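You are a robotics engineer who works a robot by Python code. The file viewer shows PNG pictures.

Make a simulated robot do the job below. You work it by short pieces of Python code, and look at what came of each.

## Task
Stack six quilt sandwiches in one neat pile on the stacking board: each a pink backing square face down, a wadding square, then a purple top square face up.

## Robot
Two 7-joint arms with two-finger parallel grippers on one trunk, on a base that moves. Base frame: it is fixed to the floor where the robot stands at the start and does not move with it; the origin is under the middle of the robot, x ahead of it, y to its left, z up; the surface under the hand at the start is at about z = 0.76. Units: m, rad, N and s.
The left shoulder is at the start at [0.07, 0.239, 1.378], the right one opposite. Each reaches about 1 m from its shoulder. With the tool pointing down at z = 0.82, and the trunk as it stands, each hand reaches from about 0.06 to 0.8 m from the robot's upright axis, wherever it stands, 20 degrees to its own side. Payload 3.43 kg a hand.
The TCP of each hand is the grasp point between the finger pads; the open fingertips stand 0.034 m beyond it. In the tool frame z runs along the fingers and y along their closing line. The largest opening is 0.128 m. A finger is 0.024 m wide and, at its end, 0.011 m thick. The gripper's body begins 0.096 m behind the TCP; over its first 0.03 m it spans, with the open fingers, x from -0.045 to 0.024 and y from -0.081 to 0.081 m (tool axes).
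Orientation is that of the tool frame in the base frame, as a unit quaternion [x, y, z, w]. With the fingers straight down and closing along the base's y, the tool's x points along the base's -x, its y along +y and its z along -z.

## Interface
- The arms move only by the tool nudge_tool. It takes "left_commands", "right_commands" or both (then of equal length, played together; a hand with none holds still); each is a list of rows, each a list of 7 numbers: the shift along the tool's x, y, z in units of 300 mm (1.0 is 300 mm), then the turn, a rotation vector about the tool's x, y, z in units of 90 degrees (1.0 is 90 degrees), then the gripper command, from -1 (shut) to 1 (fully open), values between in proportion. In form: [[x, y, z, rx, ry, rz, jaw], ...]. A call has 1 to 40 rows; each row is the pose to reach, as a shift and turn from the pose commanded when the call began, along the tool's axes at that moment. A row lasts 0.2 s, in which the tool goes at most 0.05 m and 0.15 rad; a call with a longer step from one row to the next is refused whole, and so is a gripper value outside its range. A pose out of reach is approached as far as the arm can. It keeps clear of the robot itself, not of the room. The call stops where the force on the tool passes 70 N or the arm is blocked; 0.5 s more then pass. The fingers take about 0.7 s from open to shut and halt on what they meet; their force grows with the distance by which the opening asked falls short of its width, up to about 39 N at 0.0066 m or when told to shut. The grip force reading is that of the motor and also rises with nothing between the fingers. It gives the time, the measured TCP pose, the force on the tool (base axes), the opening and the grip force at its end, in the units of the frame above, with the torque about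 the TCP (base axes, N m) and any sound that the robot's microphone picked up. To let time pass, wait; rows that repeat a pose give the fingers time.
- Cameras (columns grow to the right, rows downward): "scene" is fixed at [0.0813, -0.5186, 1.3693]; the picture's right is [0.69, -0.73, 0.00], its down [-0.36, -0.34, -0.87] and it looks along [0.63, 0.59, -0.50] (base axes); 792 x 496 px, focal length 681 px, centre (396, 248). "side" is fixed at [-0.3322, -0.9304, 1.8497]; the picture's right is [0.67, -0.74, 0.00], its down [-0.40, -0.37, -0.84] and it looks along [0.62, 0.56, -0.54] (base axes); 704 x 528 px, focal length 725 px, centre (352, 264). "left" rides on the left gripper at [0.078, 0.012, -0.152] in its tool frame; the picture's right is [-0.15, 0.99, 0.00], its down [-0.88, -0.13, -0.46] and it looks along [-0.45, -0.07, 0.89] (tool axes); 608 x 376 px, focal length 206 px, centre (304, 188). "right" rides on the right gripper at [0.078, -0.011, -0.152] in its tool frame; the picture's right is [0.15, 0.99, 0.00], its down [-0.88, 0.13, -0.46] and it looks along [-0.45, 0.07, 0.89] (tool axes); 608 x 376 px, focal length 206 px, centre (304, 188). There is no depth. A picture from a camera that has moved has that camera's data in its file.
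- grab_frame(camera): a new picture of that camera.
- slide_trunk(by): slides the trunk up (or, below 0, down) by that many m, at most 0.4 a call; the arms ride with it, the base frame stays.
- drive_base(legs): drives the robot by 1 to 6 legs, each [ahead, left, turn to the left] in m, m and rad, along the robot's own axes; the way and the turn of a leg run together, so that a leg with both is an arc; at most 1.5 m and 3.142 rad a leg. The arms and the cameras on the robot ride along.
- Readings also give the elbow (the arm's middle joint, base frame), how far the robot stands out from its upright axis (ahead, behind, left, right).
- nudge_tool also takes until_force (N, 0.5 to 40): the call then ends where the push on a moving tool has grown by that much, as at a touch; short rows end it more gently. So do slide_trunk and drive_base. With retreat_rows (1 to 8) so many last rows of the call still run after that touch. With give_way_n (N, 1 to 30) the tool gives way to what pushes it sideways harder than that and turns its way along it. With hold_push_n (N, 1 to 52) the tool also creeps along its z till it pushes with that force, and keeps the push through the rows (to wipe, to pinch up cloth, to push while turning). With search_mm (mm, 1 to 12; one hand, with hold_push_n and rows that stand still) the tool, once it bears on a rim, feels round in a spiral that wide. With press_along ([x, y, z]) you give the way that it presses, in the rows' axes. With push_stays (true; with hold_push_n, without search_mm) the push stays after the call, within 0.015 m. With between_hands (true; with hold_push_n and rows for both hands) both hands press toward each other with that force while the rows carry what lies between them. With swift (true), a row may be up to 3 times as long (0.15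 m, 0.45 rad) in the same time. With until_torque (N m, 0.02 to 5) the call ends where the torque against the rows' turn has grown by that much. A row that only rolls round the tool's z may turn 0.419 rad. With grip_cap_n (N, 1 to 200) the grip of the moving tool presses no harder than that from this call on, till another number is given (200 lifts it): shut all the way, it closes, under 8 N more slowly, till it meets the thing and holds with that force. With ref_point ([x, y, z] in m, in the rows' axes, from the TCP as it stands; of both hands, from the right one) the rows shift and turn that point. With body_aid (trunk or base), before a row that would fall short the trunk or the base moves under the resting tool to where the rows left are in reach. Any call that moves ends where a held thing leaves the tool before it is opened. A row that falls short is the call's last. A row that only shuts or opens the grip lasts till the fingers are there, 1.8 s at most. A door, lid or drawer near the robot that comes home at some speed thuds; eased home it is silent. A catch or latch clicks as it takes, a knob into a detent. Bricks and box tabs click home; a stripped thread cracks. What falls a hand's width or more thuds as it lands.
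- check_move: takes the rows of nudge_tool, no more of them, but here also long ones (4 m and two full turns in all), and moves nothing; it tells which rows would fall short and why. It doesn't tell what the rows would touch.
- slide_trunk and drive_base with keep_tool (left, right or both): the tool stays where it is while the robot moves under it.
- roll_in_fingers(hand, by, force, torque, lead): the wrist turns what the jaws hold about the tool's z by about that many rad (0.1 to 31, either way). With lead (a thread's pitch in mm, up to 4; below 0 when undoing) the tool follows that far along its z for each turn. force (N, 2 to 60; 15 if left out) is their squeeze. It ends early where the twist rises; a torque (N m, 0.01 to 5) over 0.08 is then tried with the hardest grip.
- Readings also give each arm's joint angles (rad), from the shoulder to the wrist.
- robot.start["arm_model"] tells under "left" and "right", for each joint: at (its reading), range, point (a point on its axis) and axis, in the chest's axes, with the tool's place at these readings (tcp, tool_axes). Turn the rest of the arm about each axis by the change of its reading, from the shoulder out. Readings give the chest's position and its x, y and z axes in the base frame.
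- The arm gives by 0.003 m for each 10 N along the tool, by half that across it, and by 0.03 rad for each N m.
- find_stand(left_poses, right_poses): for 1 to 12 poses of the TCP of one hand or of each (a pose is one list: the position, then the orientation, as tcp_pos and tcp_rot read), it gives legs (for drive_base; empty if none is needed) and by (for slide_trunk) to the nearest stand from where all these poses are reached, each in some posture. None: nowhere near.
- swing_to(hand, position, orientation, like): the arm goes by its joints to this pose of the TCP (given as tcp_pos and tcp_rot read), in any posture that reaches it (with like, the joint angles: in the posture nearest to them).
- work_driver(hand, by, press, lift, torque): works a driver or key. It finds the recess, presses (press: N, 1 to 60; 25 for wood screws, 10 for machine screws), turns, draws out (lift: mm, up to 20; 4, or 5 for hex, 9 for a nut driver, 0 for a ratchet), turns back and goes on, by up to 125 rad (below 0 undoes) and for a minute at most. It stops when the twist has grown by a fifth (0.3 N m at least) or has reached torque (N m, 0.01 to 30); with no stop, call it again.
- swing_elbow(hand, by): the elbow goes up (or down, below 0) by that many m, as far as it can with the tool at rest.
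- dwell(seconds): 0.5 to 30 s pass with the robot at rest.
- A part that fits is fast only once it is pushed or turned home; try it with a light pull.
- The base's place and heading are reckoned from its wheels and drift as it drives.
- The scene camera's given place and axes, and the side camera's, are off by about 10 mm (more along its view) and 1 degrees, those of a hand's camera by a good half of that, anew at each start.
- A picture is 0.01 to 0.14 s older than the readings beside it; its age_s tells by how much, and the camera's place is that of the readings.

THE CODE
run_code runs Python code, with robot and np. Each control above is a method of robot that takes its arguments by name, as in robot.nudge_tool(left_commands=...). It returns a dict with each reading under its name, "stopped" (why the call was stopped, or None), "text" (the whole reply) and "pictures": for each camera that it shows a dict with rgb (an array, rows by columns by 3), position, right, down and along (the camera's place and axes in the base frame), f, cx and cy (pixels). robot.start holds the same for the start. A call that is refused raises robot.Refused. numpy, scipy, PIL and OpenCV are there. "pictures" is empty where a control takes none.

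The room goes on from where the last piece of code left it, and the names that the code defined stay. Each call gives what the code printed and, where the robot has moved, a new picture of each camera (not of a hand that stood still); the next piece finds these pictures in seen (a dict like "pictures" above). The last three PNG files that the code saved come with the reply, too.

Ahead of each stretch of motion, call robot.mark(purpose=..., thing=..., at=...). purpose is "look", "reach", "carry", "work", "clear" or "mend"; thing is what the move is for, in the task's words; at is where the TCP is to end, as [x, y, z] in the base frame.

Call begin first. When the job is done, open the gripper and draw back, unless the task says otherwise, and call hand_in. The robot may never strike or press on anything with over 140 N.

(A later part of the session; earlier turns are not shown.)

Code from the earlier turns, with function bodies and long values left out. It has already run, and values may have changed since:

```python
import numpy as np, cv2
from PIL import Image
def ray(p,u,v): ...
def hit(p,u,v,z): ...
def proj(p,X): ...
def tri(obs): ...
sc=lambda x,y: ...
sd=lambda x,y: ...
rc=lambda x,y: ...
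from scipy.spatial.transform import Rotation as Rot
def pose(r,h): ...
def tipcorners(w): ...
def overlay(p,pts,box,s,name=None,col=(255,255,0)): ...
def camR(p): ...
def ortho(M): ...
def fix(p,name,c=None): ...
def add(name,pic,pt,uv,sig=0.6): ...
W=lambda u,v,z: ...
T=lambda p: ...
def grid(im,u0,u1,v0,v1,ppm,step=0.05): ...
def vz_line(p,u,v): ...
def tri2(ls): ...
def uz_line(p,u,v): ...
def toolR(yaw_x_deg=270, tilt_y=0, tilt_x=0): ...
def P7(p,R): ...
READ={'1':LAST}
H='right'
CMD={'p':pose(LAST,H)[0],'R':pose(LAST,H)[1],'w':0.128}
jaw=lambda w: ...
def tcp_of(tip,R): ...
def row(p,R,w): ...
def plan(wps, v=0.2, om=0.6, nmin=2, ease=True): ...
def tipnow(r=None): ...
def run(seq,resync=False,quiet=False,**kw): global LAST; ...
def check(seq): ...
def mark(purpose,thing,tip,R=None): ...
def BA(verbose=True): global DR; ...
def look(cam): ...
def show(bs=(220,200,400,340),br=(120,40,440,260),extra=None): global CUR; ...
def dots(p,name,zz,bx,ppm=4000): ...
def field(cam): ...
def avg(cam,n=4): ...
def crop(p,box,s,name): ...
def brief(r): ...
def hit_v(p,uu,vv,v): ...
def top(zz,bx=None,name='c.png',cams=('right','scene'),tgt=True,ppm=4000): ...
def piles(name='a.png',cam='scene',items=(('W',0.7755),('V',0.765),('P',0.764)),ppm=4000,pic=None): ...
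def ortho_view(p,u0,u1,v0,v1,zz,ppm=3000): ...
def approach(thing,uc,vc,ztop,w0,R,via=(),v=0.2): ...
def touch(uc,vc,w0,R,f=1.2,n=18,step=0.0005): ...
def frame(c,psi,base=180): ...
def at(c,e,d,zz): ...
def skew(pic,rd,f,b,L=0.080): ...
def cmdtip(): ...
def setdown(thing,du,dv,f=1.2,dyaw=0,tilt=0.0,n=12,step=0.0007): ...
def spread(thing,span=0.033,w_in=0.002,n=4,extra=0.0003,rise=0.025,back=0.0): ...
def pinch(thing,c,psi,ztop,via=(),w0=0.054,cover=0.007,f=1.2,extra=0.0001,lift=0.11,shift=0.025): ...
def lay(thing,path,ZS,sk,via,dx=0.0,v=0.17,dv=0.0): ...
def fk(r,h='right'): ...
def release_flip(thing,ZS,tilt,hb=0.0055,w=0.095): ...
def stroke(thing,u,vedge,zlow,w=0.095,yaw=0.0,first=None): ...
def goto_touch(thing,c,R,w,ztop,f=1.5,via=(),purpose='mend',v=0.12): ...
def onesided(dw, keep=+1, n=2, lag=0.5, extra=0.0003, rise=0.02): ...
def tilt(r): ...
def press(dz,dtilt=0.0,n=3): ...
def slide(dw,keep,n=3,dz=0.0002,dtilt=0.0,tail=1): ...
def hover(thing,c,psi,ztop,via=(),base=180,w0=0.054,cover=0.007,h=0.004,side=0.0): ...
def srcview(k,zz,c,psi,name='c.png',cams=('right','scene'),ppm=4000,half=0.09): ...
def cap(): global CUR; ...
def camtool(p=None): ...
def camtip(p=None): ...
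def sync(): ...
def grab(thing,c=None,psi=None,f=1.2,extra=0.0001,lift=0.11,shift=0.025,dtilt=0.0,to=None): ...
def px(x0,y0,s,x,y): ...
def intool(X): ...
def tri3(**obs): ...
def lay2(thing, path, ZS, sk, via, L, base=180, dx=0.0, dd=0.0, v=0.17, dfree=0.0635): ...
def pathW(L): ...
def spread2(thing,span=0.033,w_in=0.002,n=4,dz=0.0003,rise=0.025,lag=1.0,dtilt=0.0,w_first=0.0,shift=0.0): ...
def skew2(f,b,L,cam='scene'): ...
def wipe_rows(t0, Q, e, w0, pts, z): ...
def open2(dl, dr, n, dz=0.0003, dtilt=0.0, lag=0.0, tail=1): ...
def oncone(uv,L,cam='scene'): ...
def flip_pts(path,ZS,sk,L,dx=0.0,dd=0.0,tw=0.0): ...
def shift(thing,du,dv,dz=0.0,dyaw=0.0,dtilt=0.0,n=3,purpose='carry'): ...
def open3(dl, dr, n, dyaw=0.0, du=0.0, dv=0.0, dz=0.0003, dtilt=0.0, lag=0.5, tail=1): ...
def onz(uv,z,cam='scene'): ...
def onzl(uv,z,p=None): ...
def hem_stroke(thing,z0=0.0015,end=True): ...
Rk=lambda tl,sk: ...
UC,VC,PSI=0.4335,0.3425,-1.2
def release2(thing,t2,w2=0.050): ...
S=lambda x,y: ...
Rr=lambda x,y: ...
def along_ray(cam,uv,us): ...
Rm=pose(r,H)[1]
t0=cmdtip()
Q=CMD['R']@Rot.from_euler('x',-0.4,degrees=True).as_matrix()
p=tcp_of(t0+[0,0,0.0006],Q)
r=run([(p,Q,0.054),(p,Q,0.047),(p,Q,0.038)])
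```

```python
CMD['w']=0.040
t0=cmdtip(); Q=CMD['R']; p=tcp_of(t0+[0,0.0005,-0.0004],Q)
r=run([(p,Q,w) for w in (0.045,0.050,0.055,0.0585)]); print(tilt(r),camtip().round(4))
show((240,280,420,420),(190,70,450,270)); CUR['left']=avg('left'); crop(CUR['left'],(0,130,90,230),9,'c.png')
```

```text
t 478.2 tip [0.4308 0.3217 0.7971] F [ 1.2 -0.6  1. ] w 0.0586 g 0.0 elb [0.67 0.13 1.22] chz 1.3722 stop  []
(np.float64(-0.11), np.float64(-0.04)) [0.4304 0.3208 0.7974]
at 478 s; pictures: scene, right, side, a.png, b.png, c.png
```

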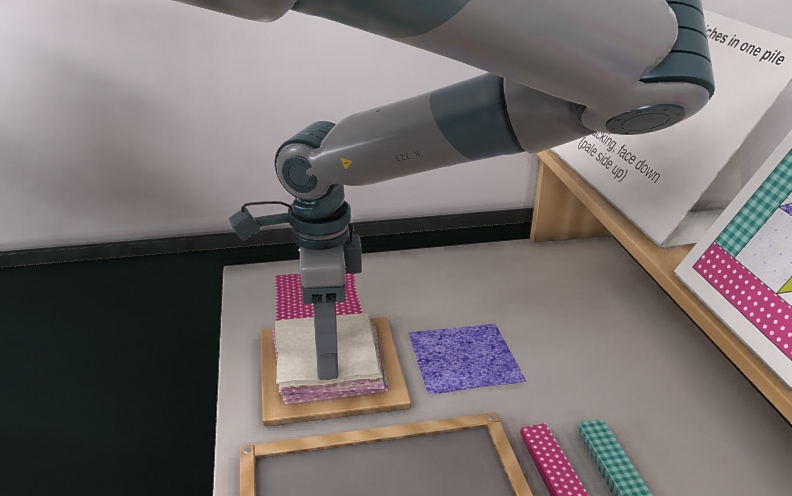

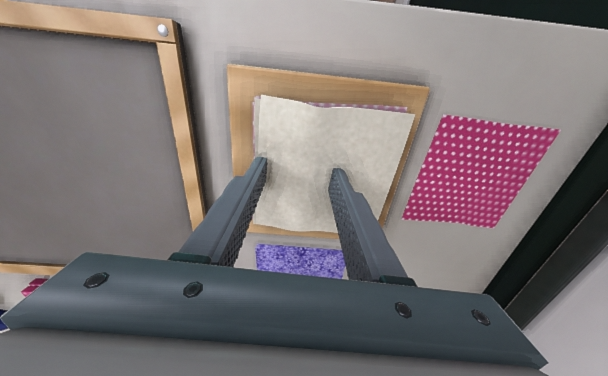

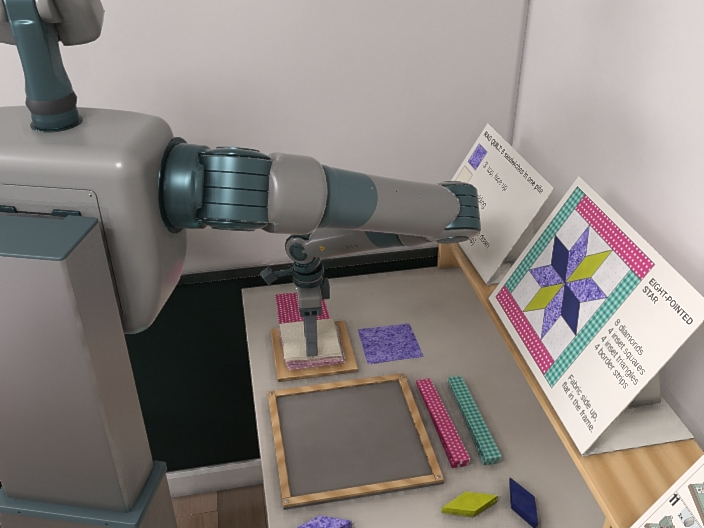

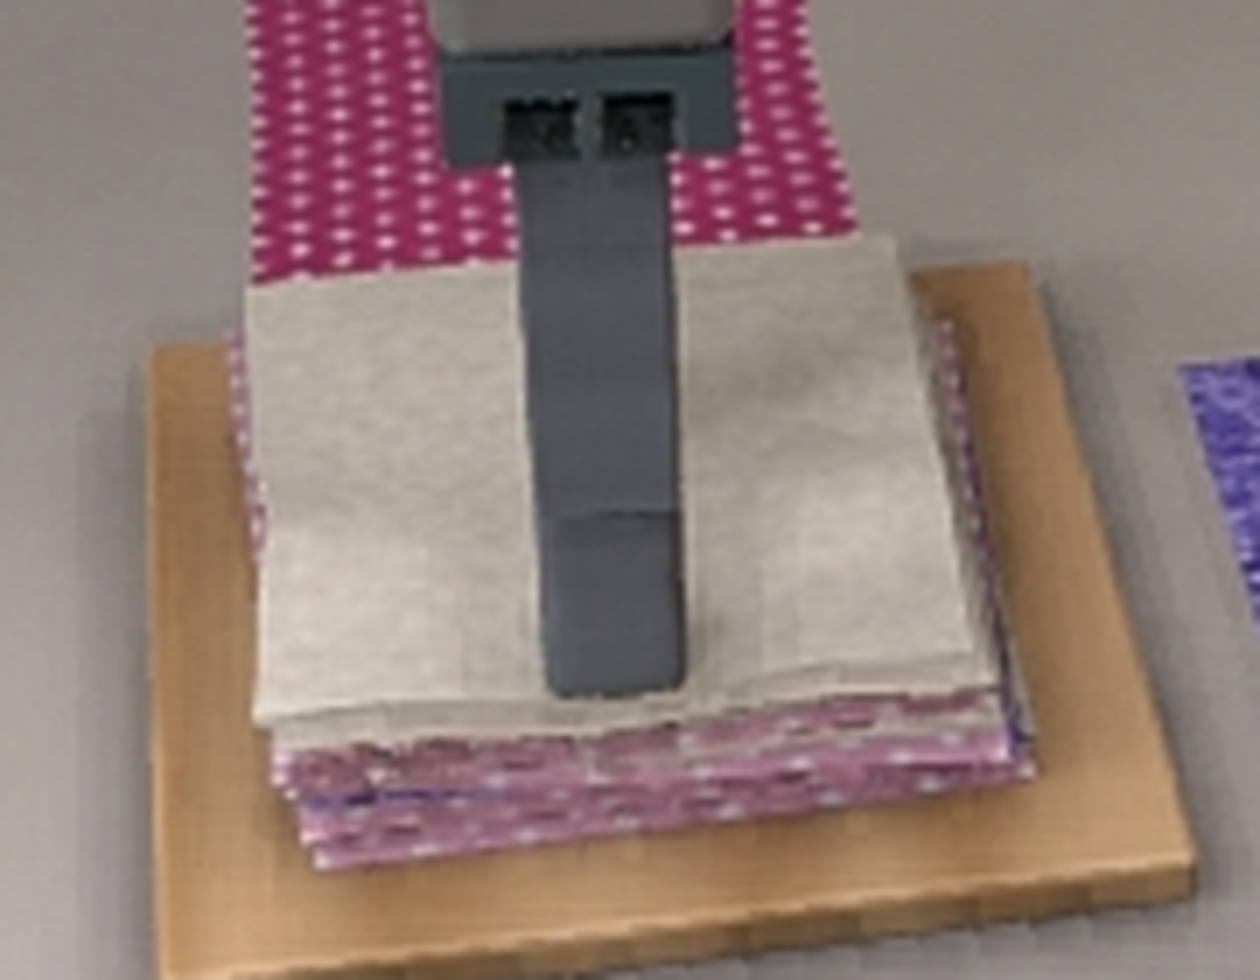

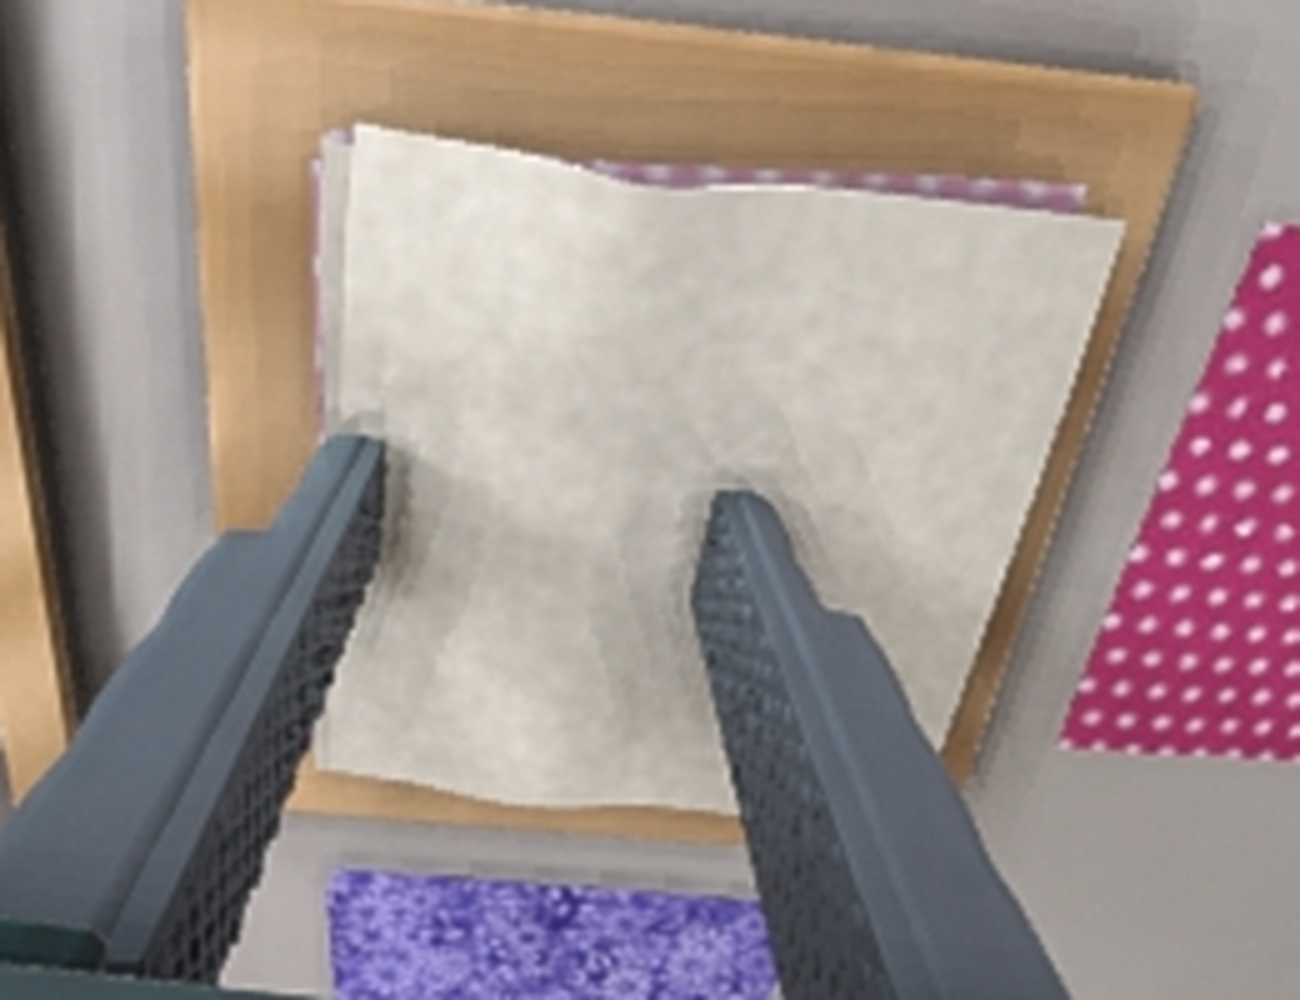

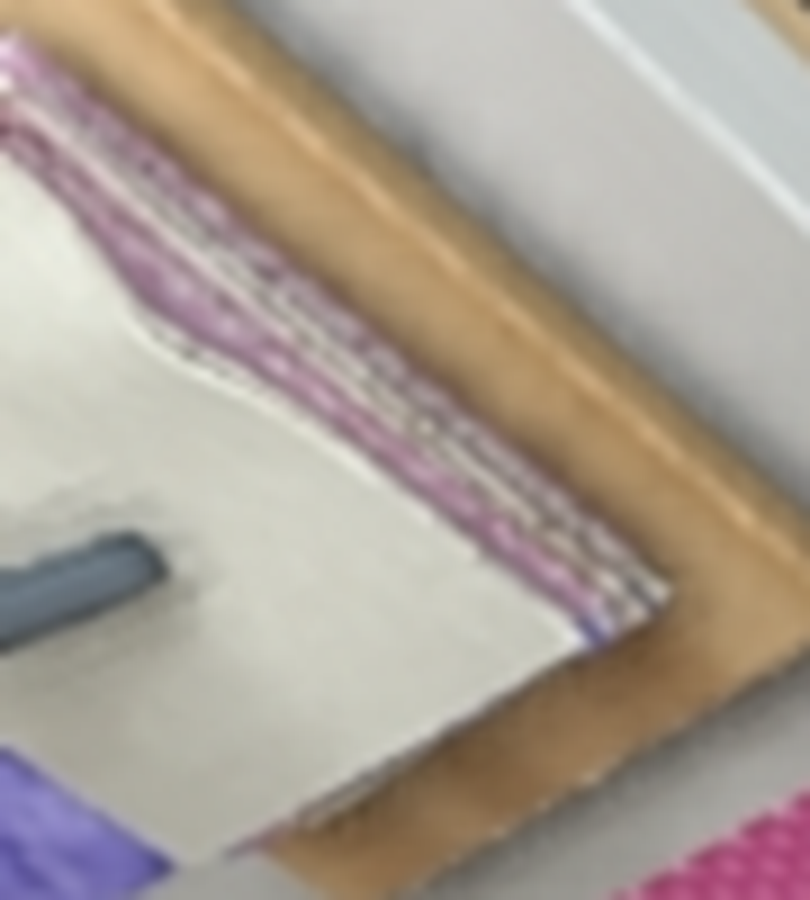

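```python
CUR['scene']=avg('scene'); CUR['right']=avg('right')
crop(CUR['scene'],(268,360,392,400),11,'a.png'); crop(CUR['right'],(235,85,305,245),7,'b.png')
S=lambda x,y:px(240,280,7,x,y); Rr=lambda x,y:px(190,70,5,x,y)
print('upper front right'); tri3(scene=S(252,720),right=Rr(355,124))
print('lower front right'); tri3(scene=S(275,753),right=Rr(323,141))
print('upper front left'); tri3(scene=S(246,288),right=Rr(1126,223))
top(0.7955)
```

```text
upper front right
table [0.3658 0.2858 0.7961] tool [ 0.0624 -0.0387  0.0015] [array([ 0.8, -0.2]), array([-0.1, -1.5])]
lower front right
table [0.3692 0.2802 0.793 ] tool [ 0.0588 -0.0441  0.0046] [array([ 0.7, -0.2]), array([-0.1, -1.2])]
upper front left
table [0.3685 0.4097 0.7971] tool [0.0669 0.0852 0.0004] [array([ 0.4, -0.1]), array([ 0.1, -0.8])]
at 478 s; pictures: a.png, b.png, c.png
```

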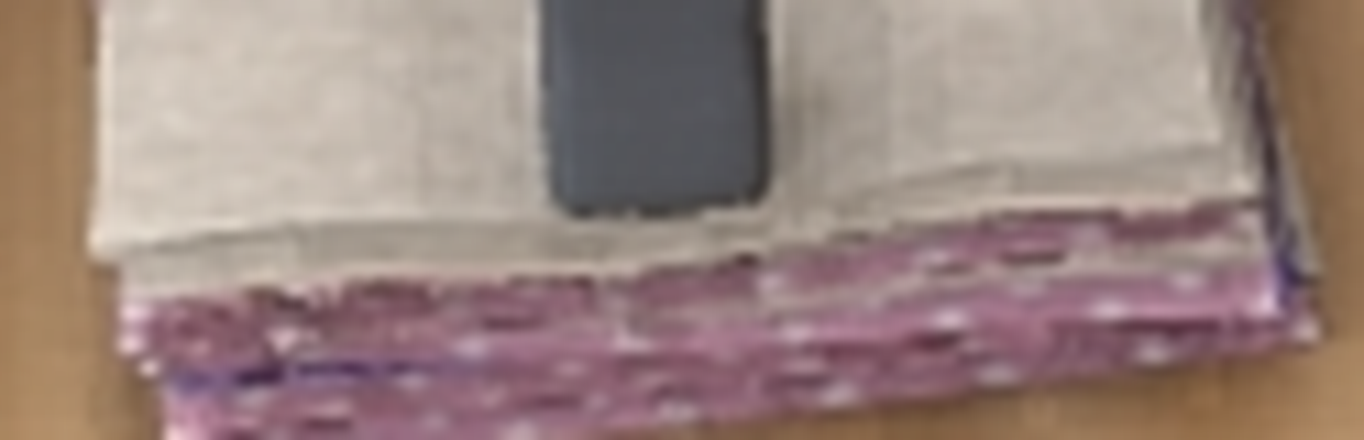

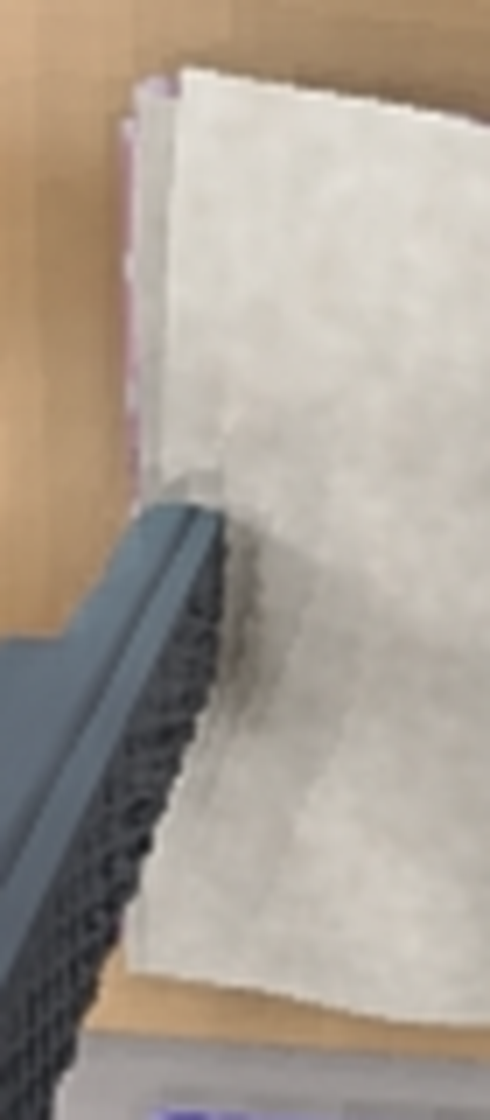

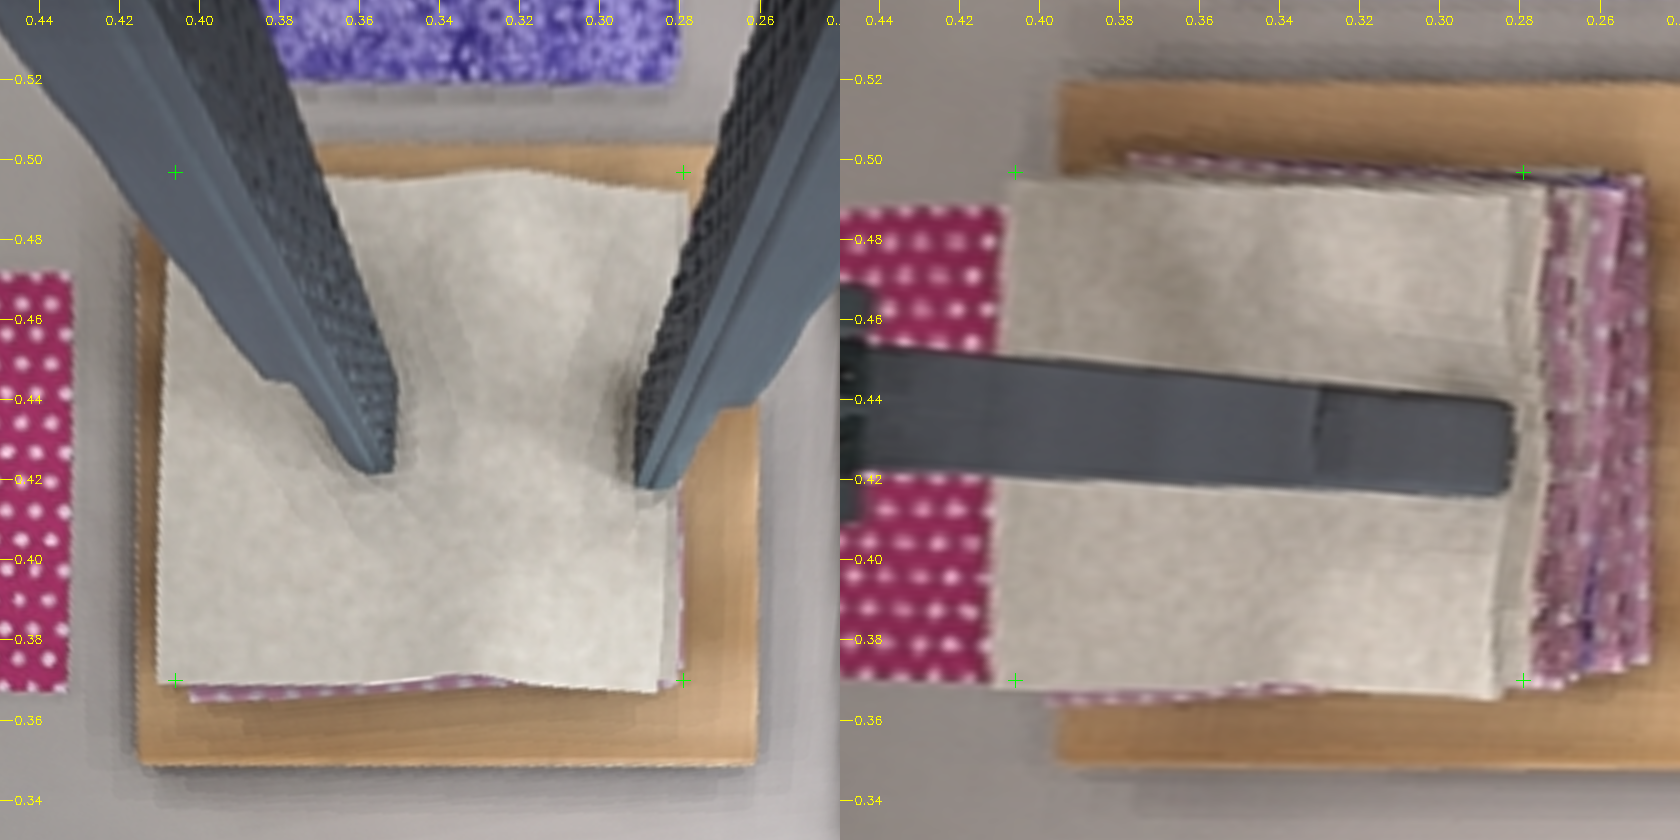

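```python
sync(); Q=toolR(180+PSI-1.5,tilt_x=-1.2); U0=0.4308
mark('mend','wadding square',(U0,0.3135,0.797),Q)
seq=[(tcp_of((U0,v,z),Q),Q,w) for v,z,w in ((0.3205,0.8015,0.0586),(0.3150,0.8025,0.066),(0.3135,0.8010,0.073),(0.3135,0.7980,0.073),(0.3135,0.7970,0.073))]
r=run(seq); print(tilt(r),camtip().round(4))
show((240,280,420,420),(190,70,450,270))
```

```text
t 479.9 tip [0.4312 0.3149 0.7957] F [ 0.4 -0.2  1.9] w 0.0723 g 0.0 elb [0.67 0.12 1.22] chz 1.3722 stop  []
(np.float64(-1.6), np.float64(0.04)) [0.432  0.3151 0.7977]
at 480 s; pictures: scene, right, side, a.png, b.png
```

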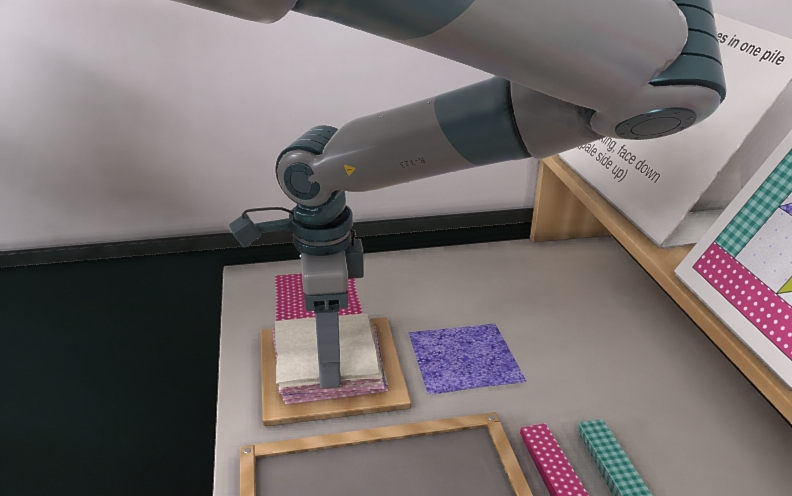

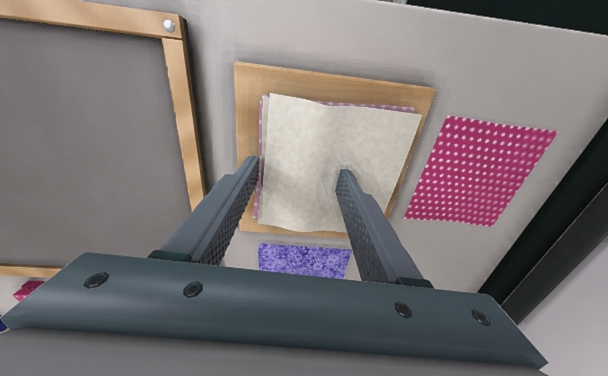

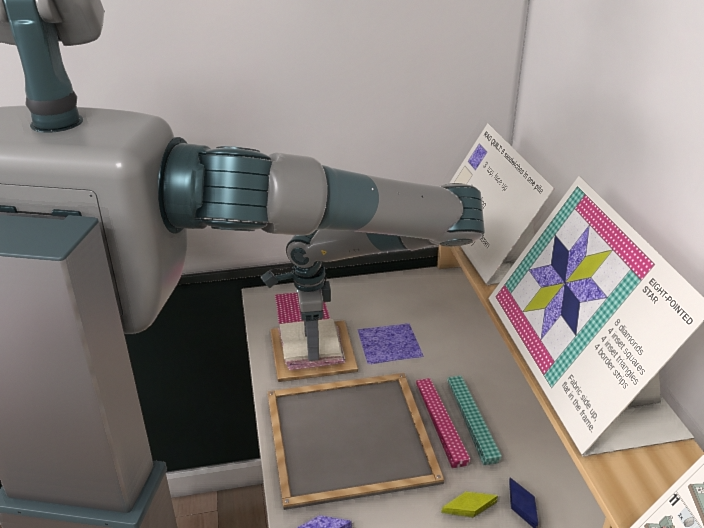

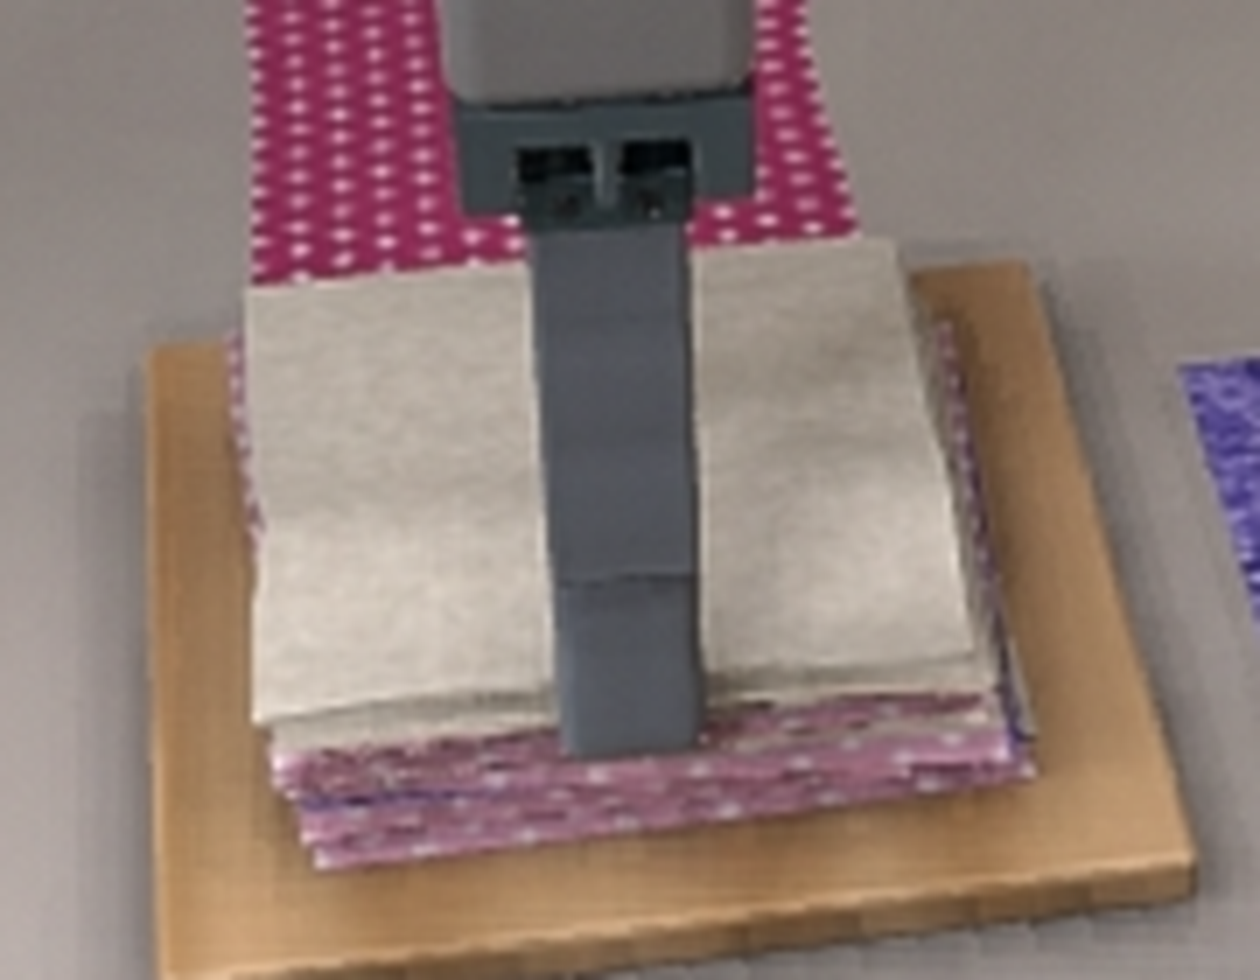

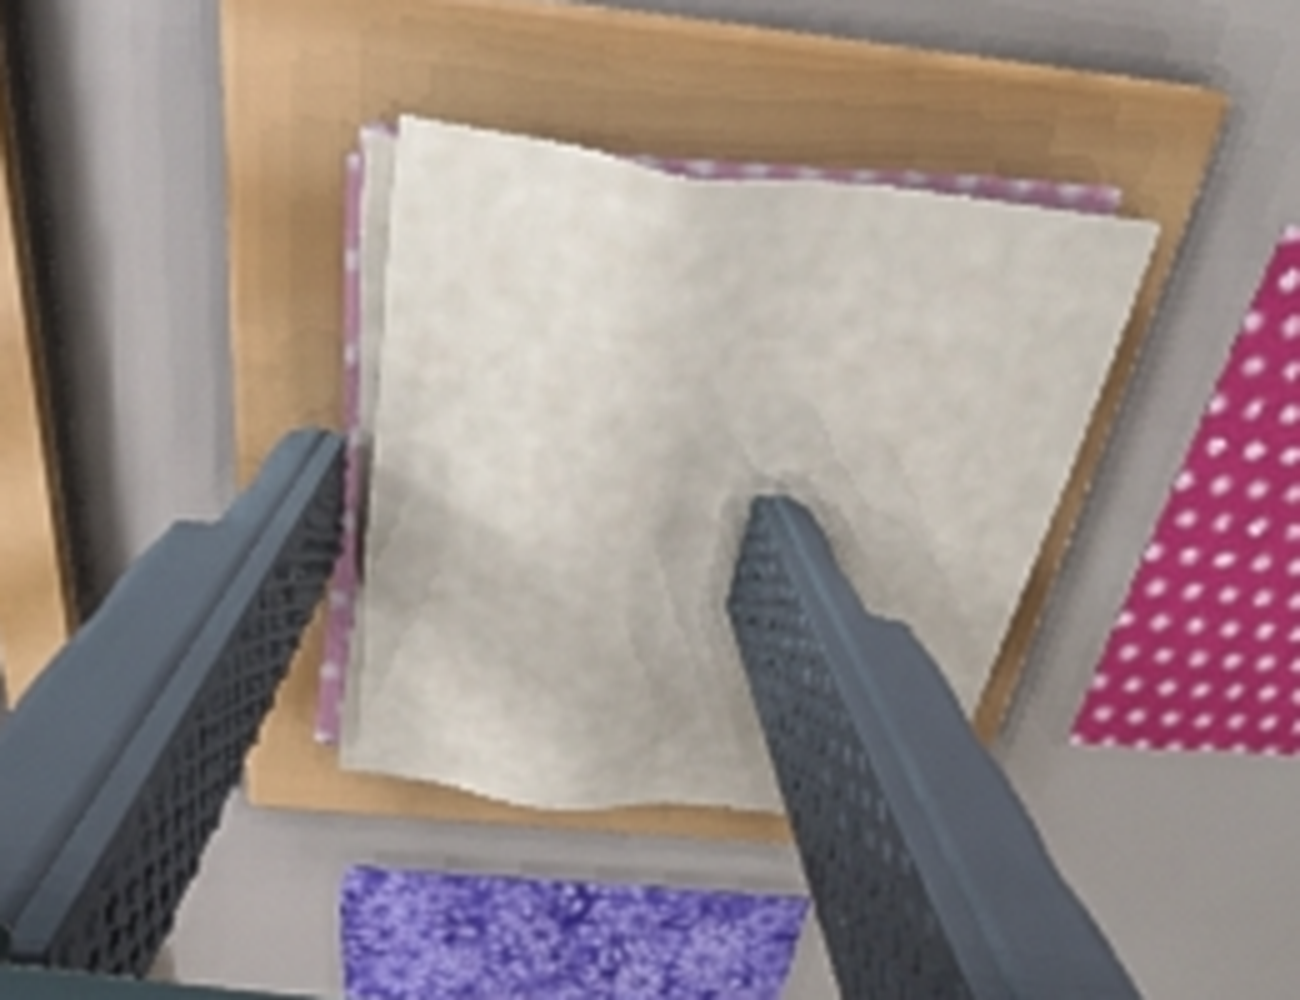

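```python
CUR['scene']=avg('scene',) ; CUR['right']=avg('right')
ims=[]
bx=(0.39,0.47,0.265,0.305)
for zz in (0.793,0.796,0.799):
    for c in ('right','scene'):
        ims.append(grid(ortho_view(fix(CUR[c],c),*bx,zz,8000),*bx,8000,0.005))
Image.fromarray(np.hstack(ims)).save('a.png'); print(tipnow(),camtip())
```

```text
[0.43122631 0.31487928 0.79571319] [0.4319611  0.31507195 0.79771767]
at 480 s; pictures: a.png
```

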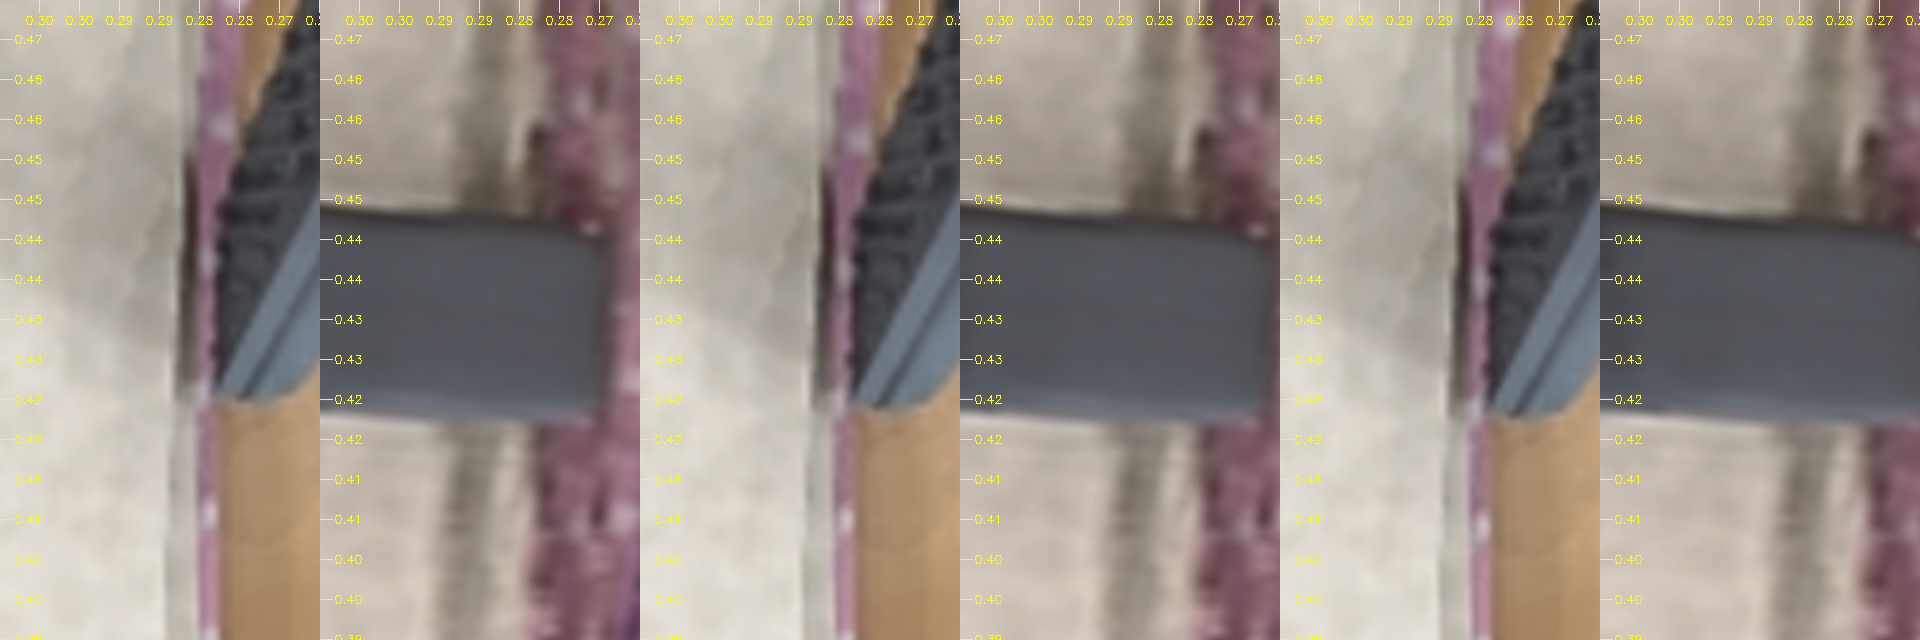

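```python
t0=cmdtip(); Q=toolR(180+PSI-1.5,tilt_x=-0.6); e=T(Q[:,1])[:2]; seq=[]
mark('mend','wadding square',at(t0,e,0.013,t0[2]+0.0006),Q)
n=5
for k in range(1,n+2):
    a=min(k,n)/n; b=min(max(k-0.5,0),n)/n
    seq.append((tcp_of(at(t0,e,0.013*a,t0[2]+0.0006+0.0001*a),Q),Q,0.073-0.026*b))
r=run(seq); print(tilt(r),camtip().round(4))
show((240,280,420,420),(190,70,450,270)); CUR['left']=avg('left'); crop(CUR['left'],(0,130,90,230),9,'c.png')
```

```text
t 481.8 tip [0.43   0.3286 0.7966] F [0.08 0.06 1.1 ] w 0.0449 g 0.0 elb [0.67 0.13 1.22] chz 1.3721 stop  []
(np.float64(-0.79), np.float64(-0.16)) [0.4304 0.3273 0.7973]
at 482 s; pictures: scene, right, side, a.png, b.png, c.png
```

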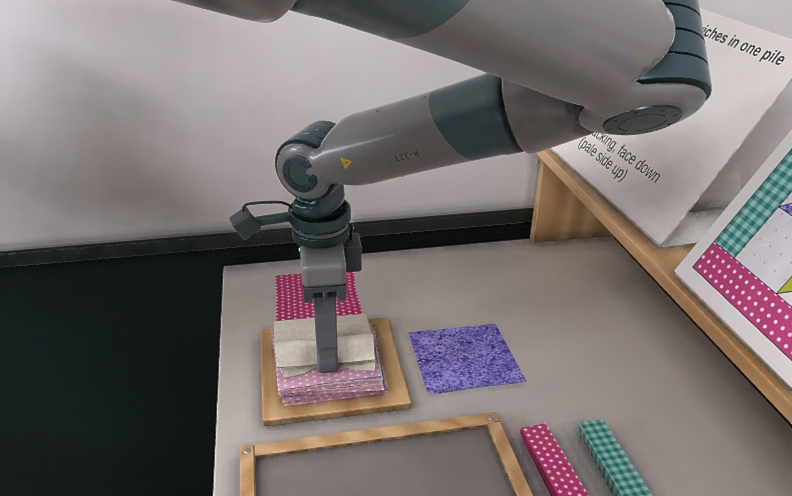

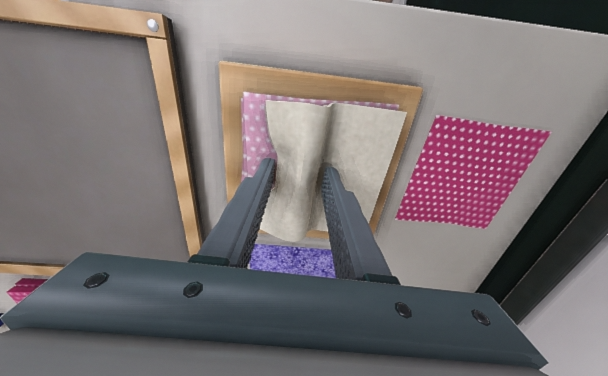

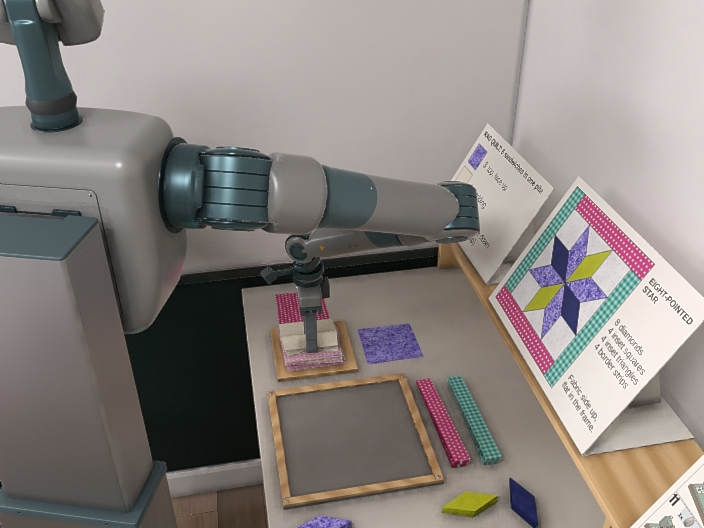

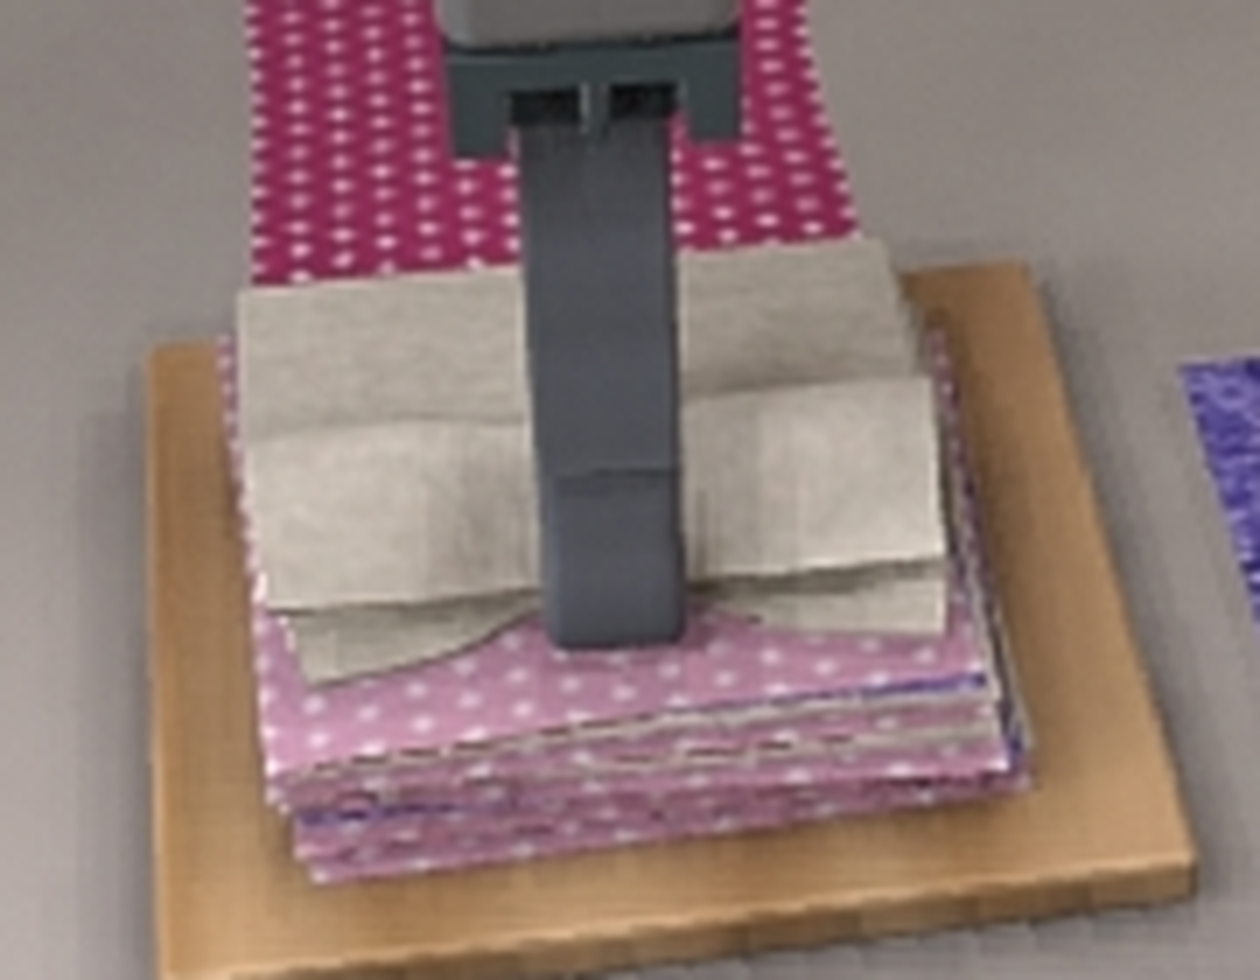

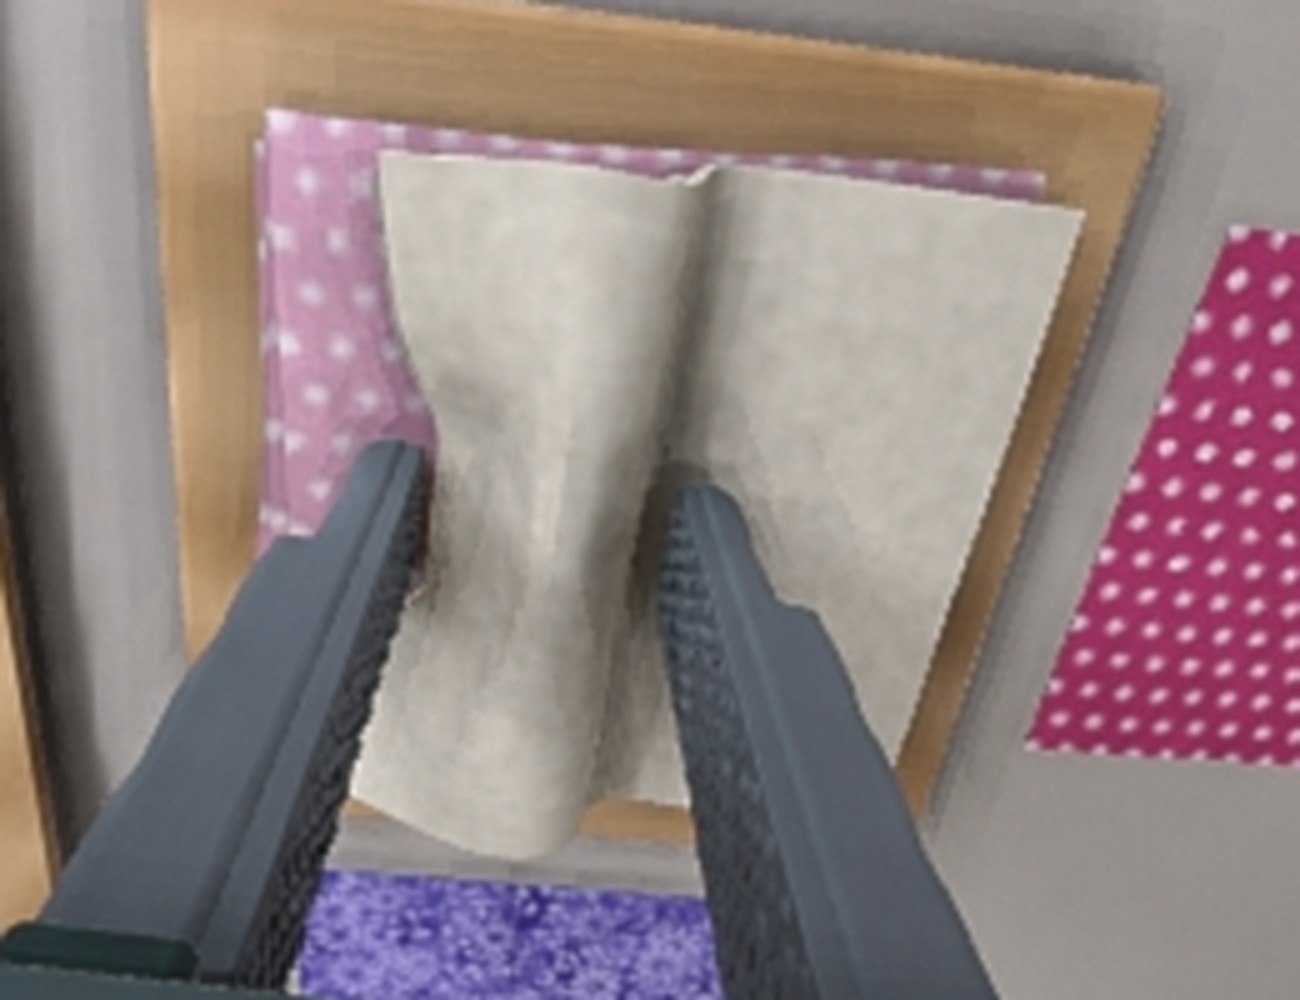

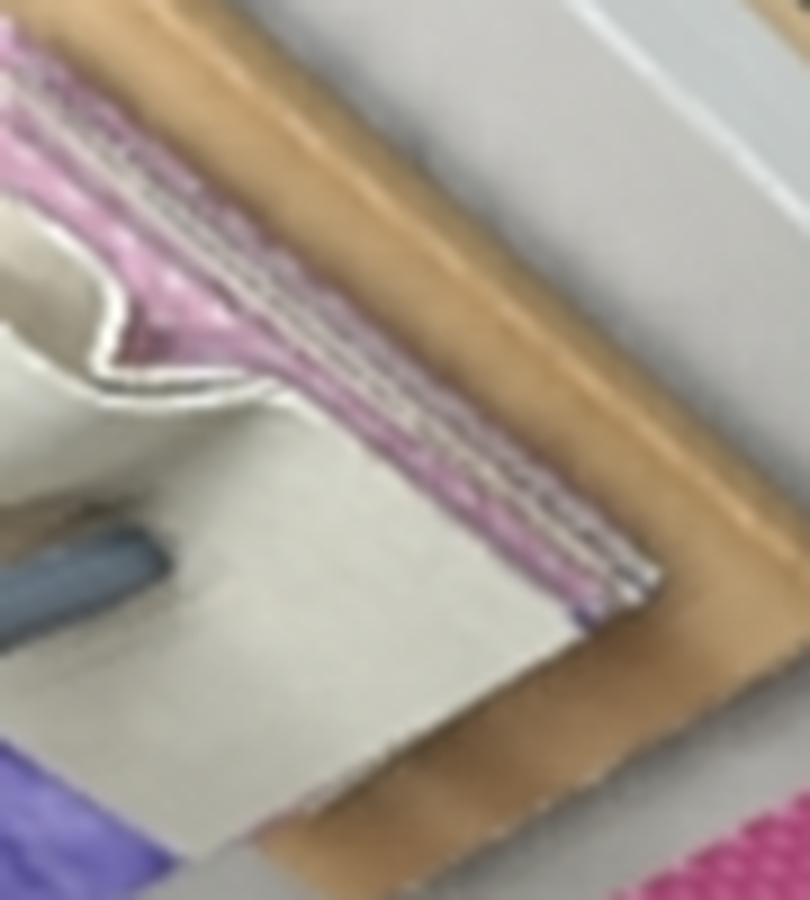

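```python
CUR['scene']=avg('scene'); CUR['right']=avg('right'); CUR['side']=avg('side')
crop(CUR['scene'],(268,325,392,395),11,'a.png'); crop(CUR['right'],(240,90,340,250),7,'b.png')
print('upper front right'); tri3(scene=S(268,610),right=Rr(380,153))
print('upper rear right'); tri3(scene=S(945,557),right=Rr(350,793))
print('upper crest front');tri3(scene=S(250,447),right=Rr(680,183))
print('upper crest rear');tri3(scene=S(928,377),right=Rr(545,855))
for z in (0.793,0.795): print(z,onz(S(315,688),z),onz(S(945,632),z))
top(0.7955)
```

```text
upper front right
table [0.3694 0.2976 0.8102] tool [ 0.0596 -0.0323 -0.0131] [array([ 0.3, -0.1]), array([-0. , -0.5])]
upper rear right
table [0.4876 0.2945 0.8077] tool [-0.0586 -0.0301 -0.0109] [array([ 0.1, -0.1]), array([-0. , -0.1])]
upper crest front
table [0.3682 0.3409 0.8121] tool [ 0.0628  0.011  -0.0146] [array([ 0.5, -0.1]), array([ 0. , -0.9])]
upper crest rear
table [0.4908 0.3336 0.8176] tool [-0.06    0.0091 -0.0204] [array([ 0.1, -0.2]), array([-0.1, -0.3])]
0.793 [0.3758 0.2956 0.793 ] [0.487  0.2914 0.793 ]
0.795 [0.3759 0.2933 0.795 ] [0.4866 0.2891 0.795 ]
at 482 s; pictures: a.png, b.png, c.png
```

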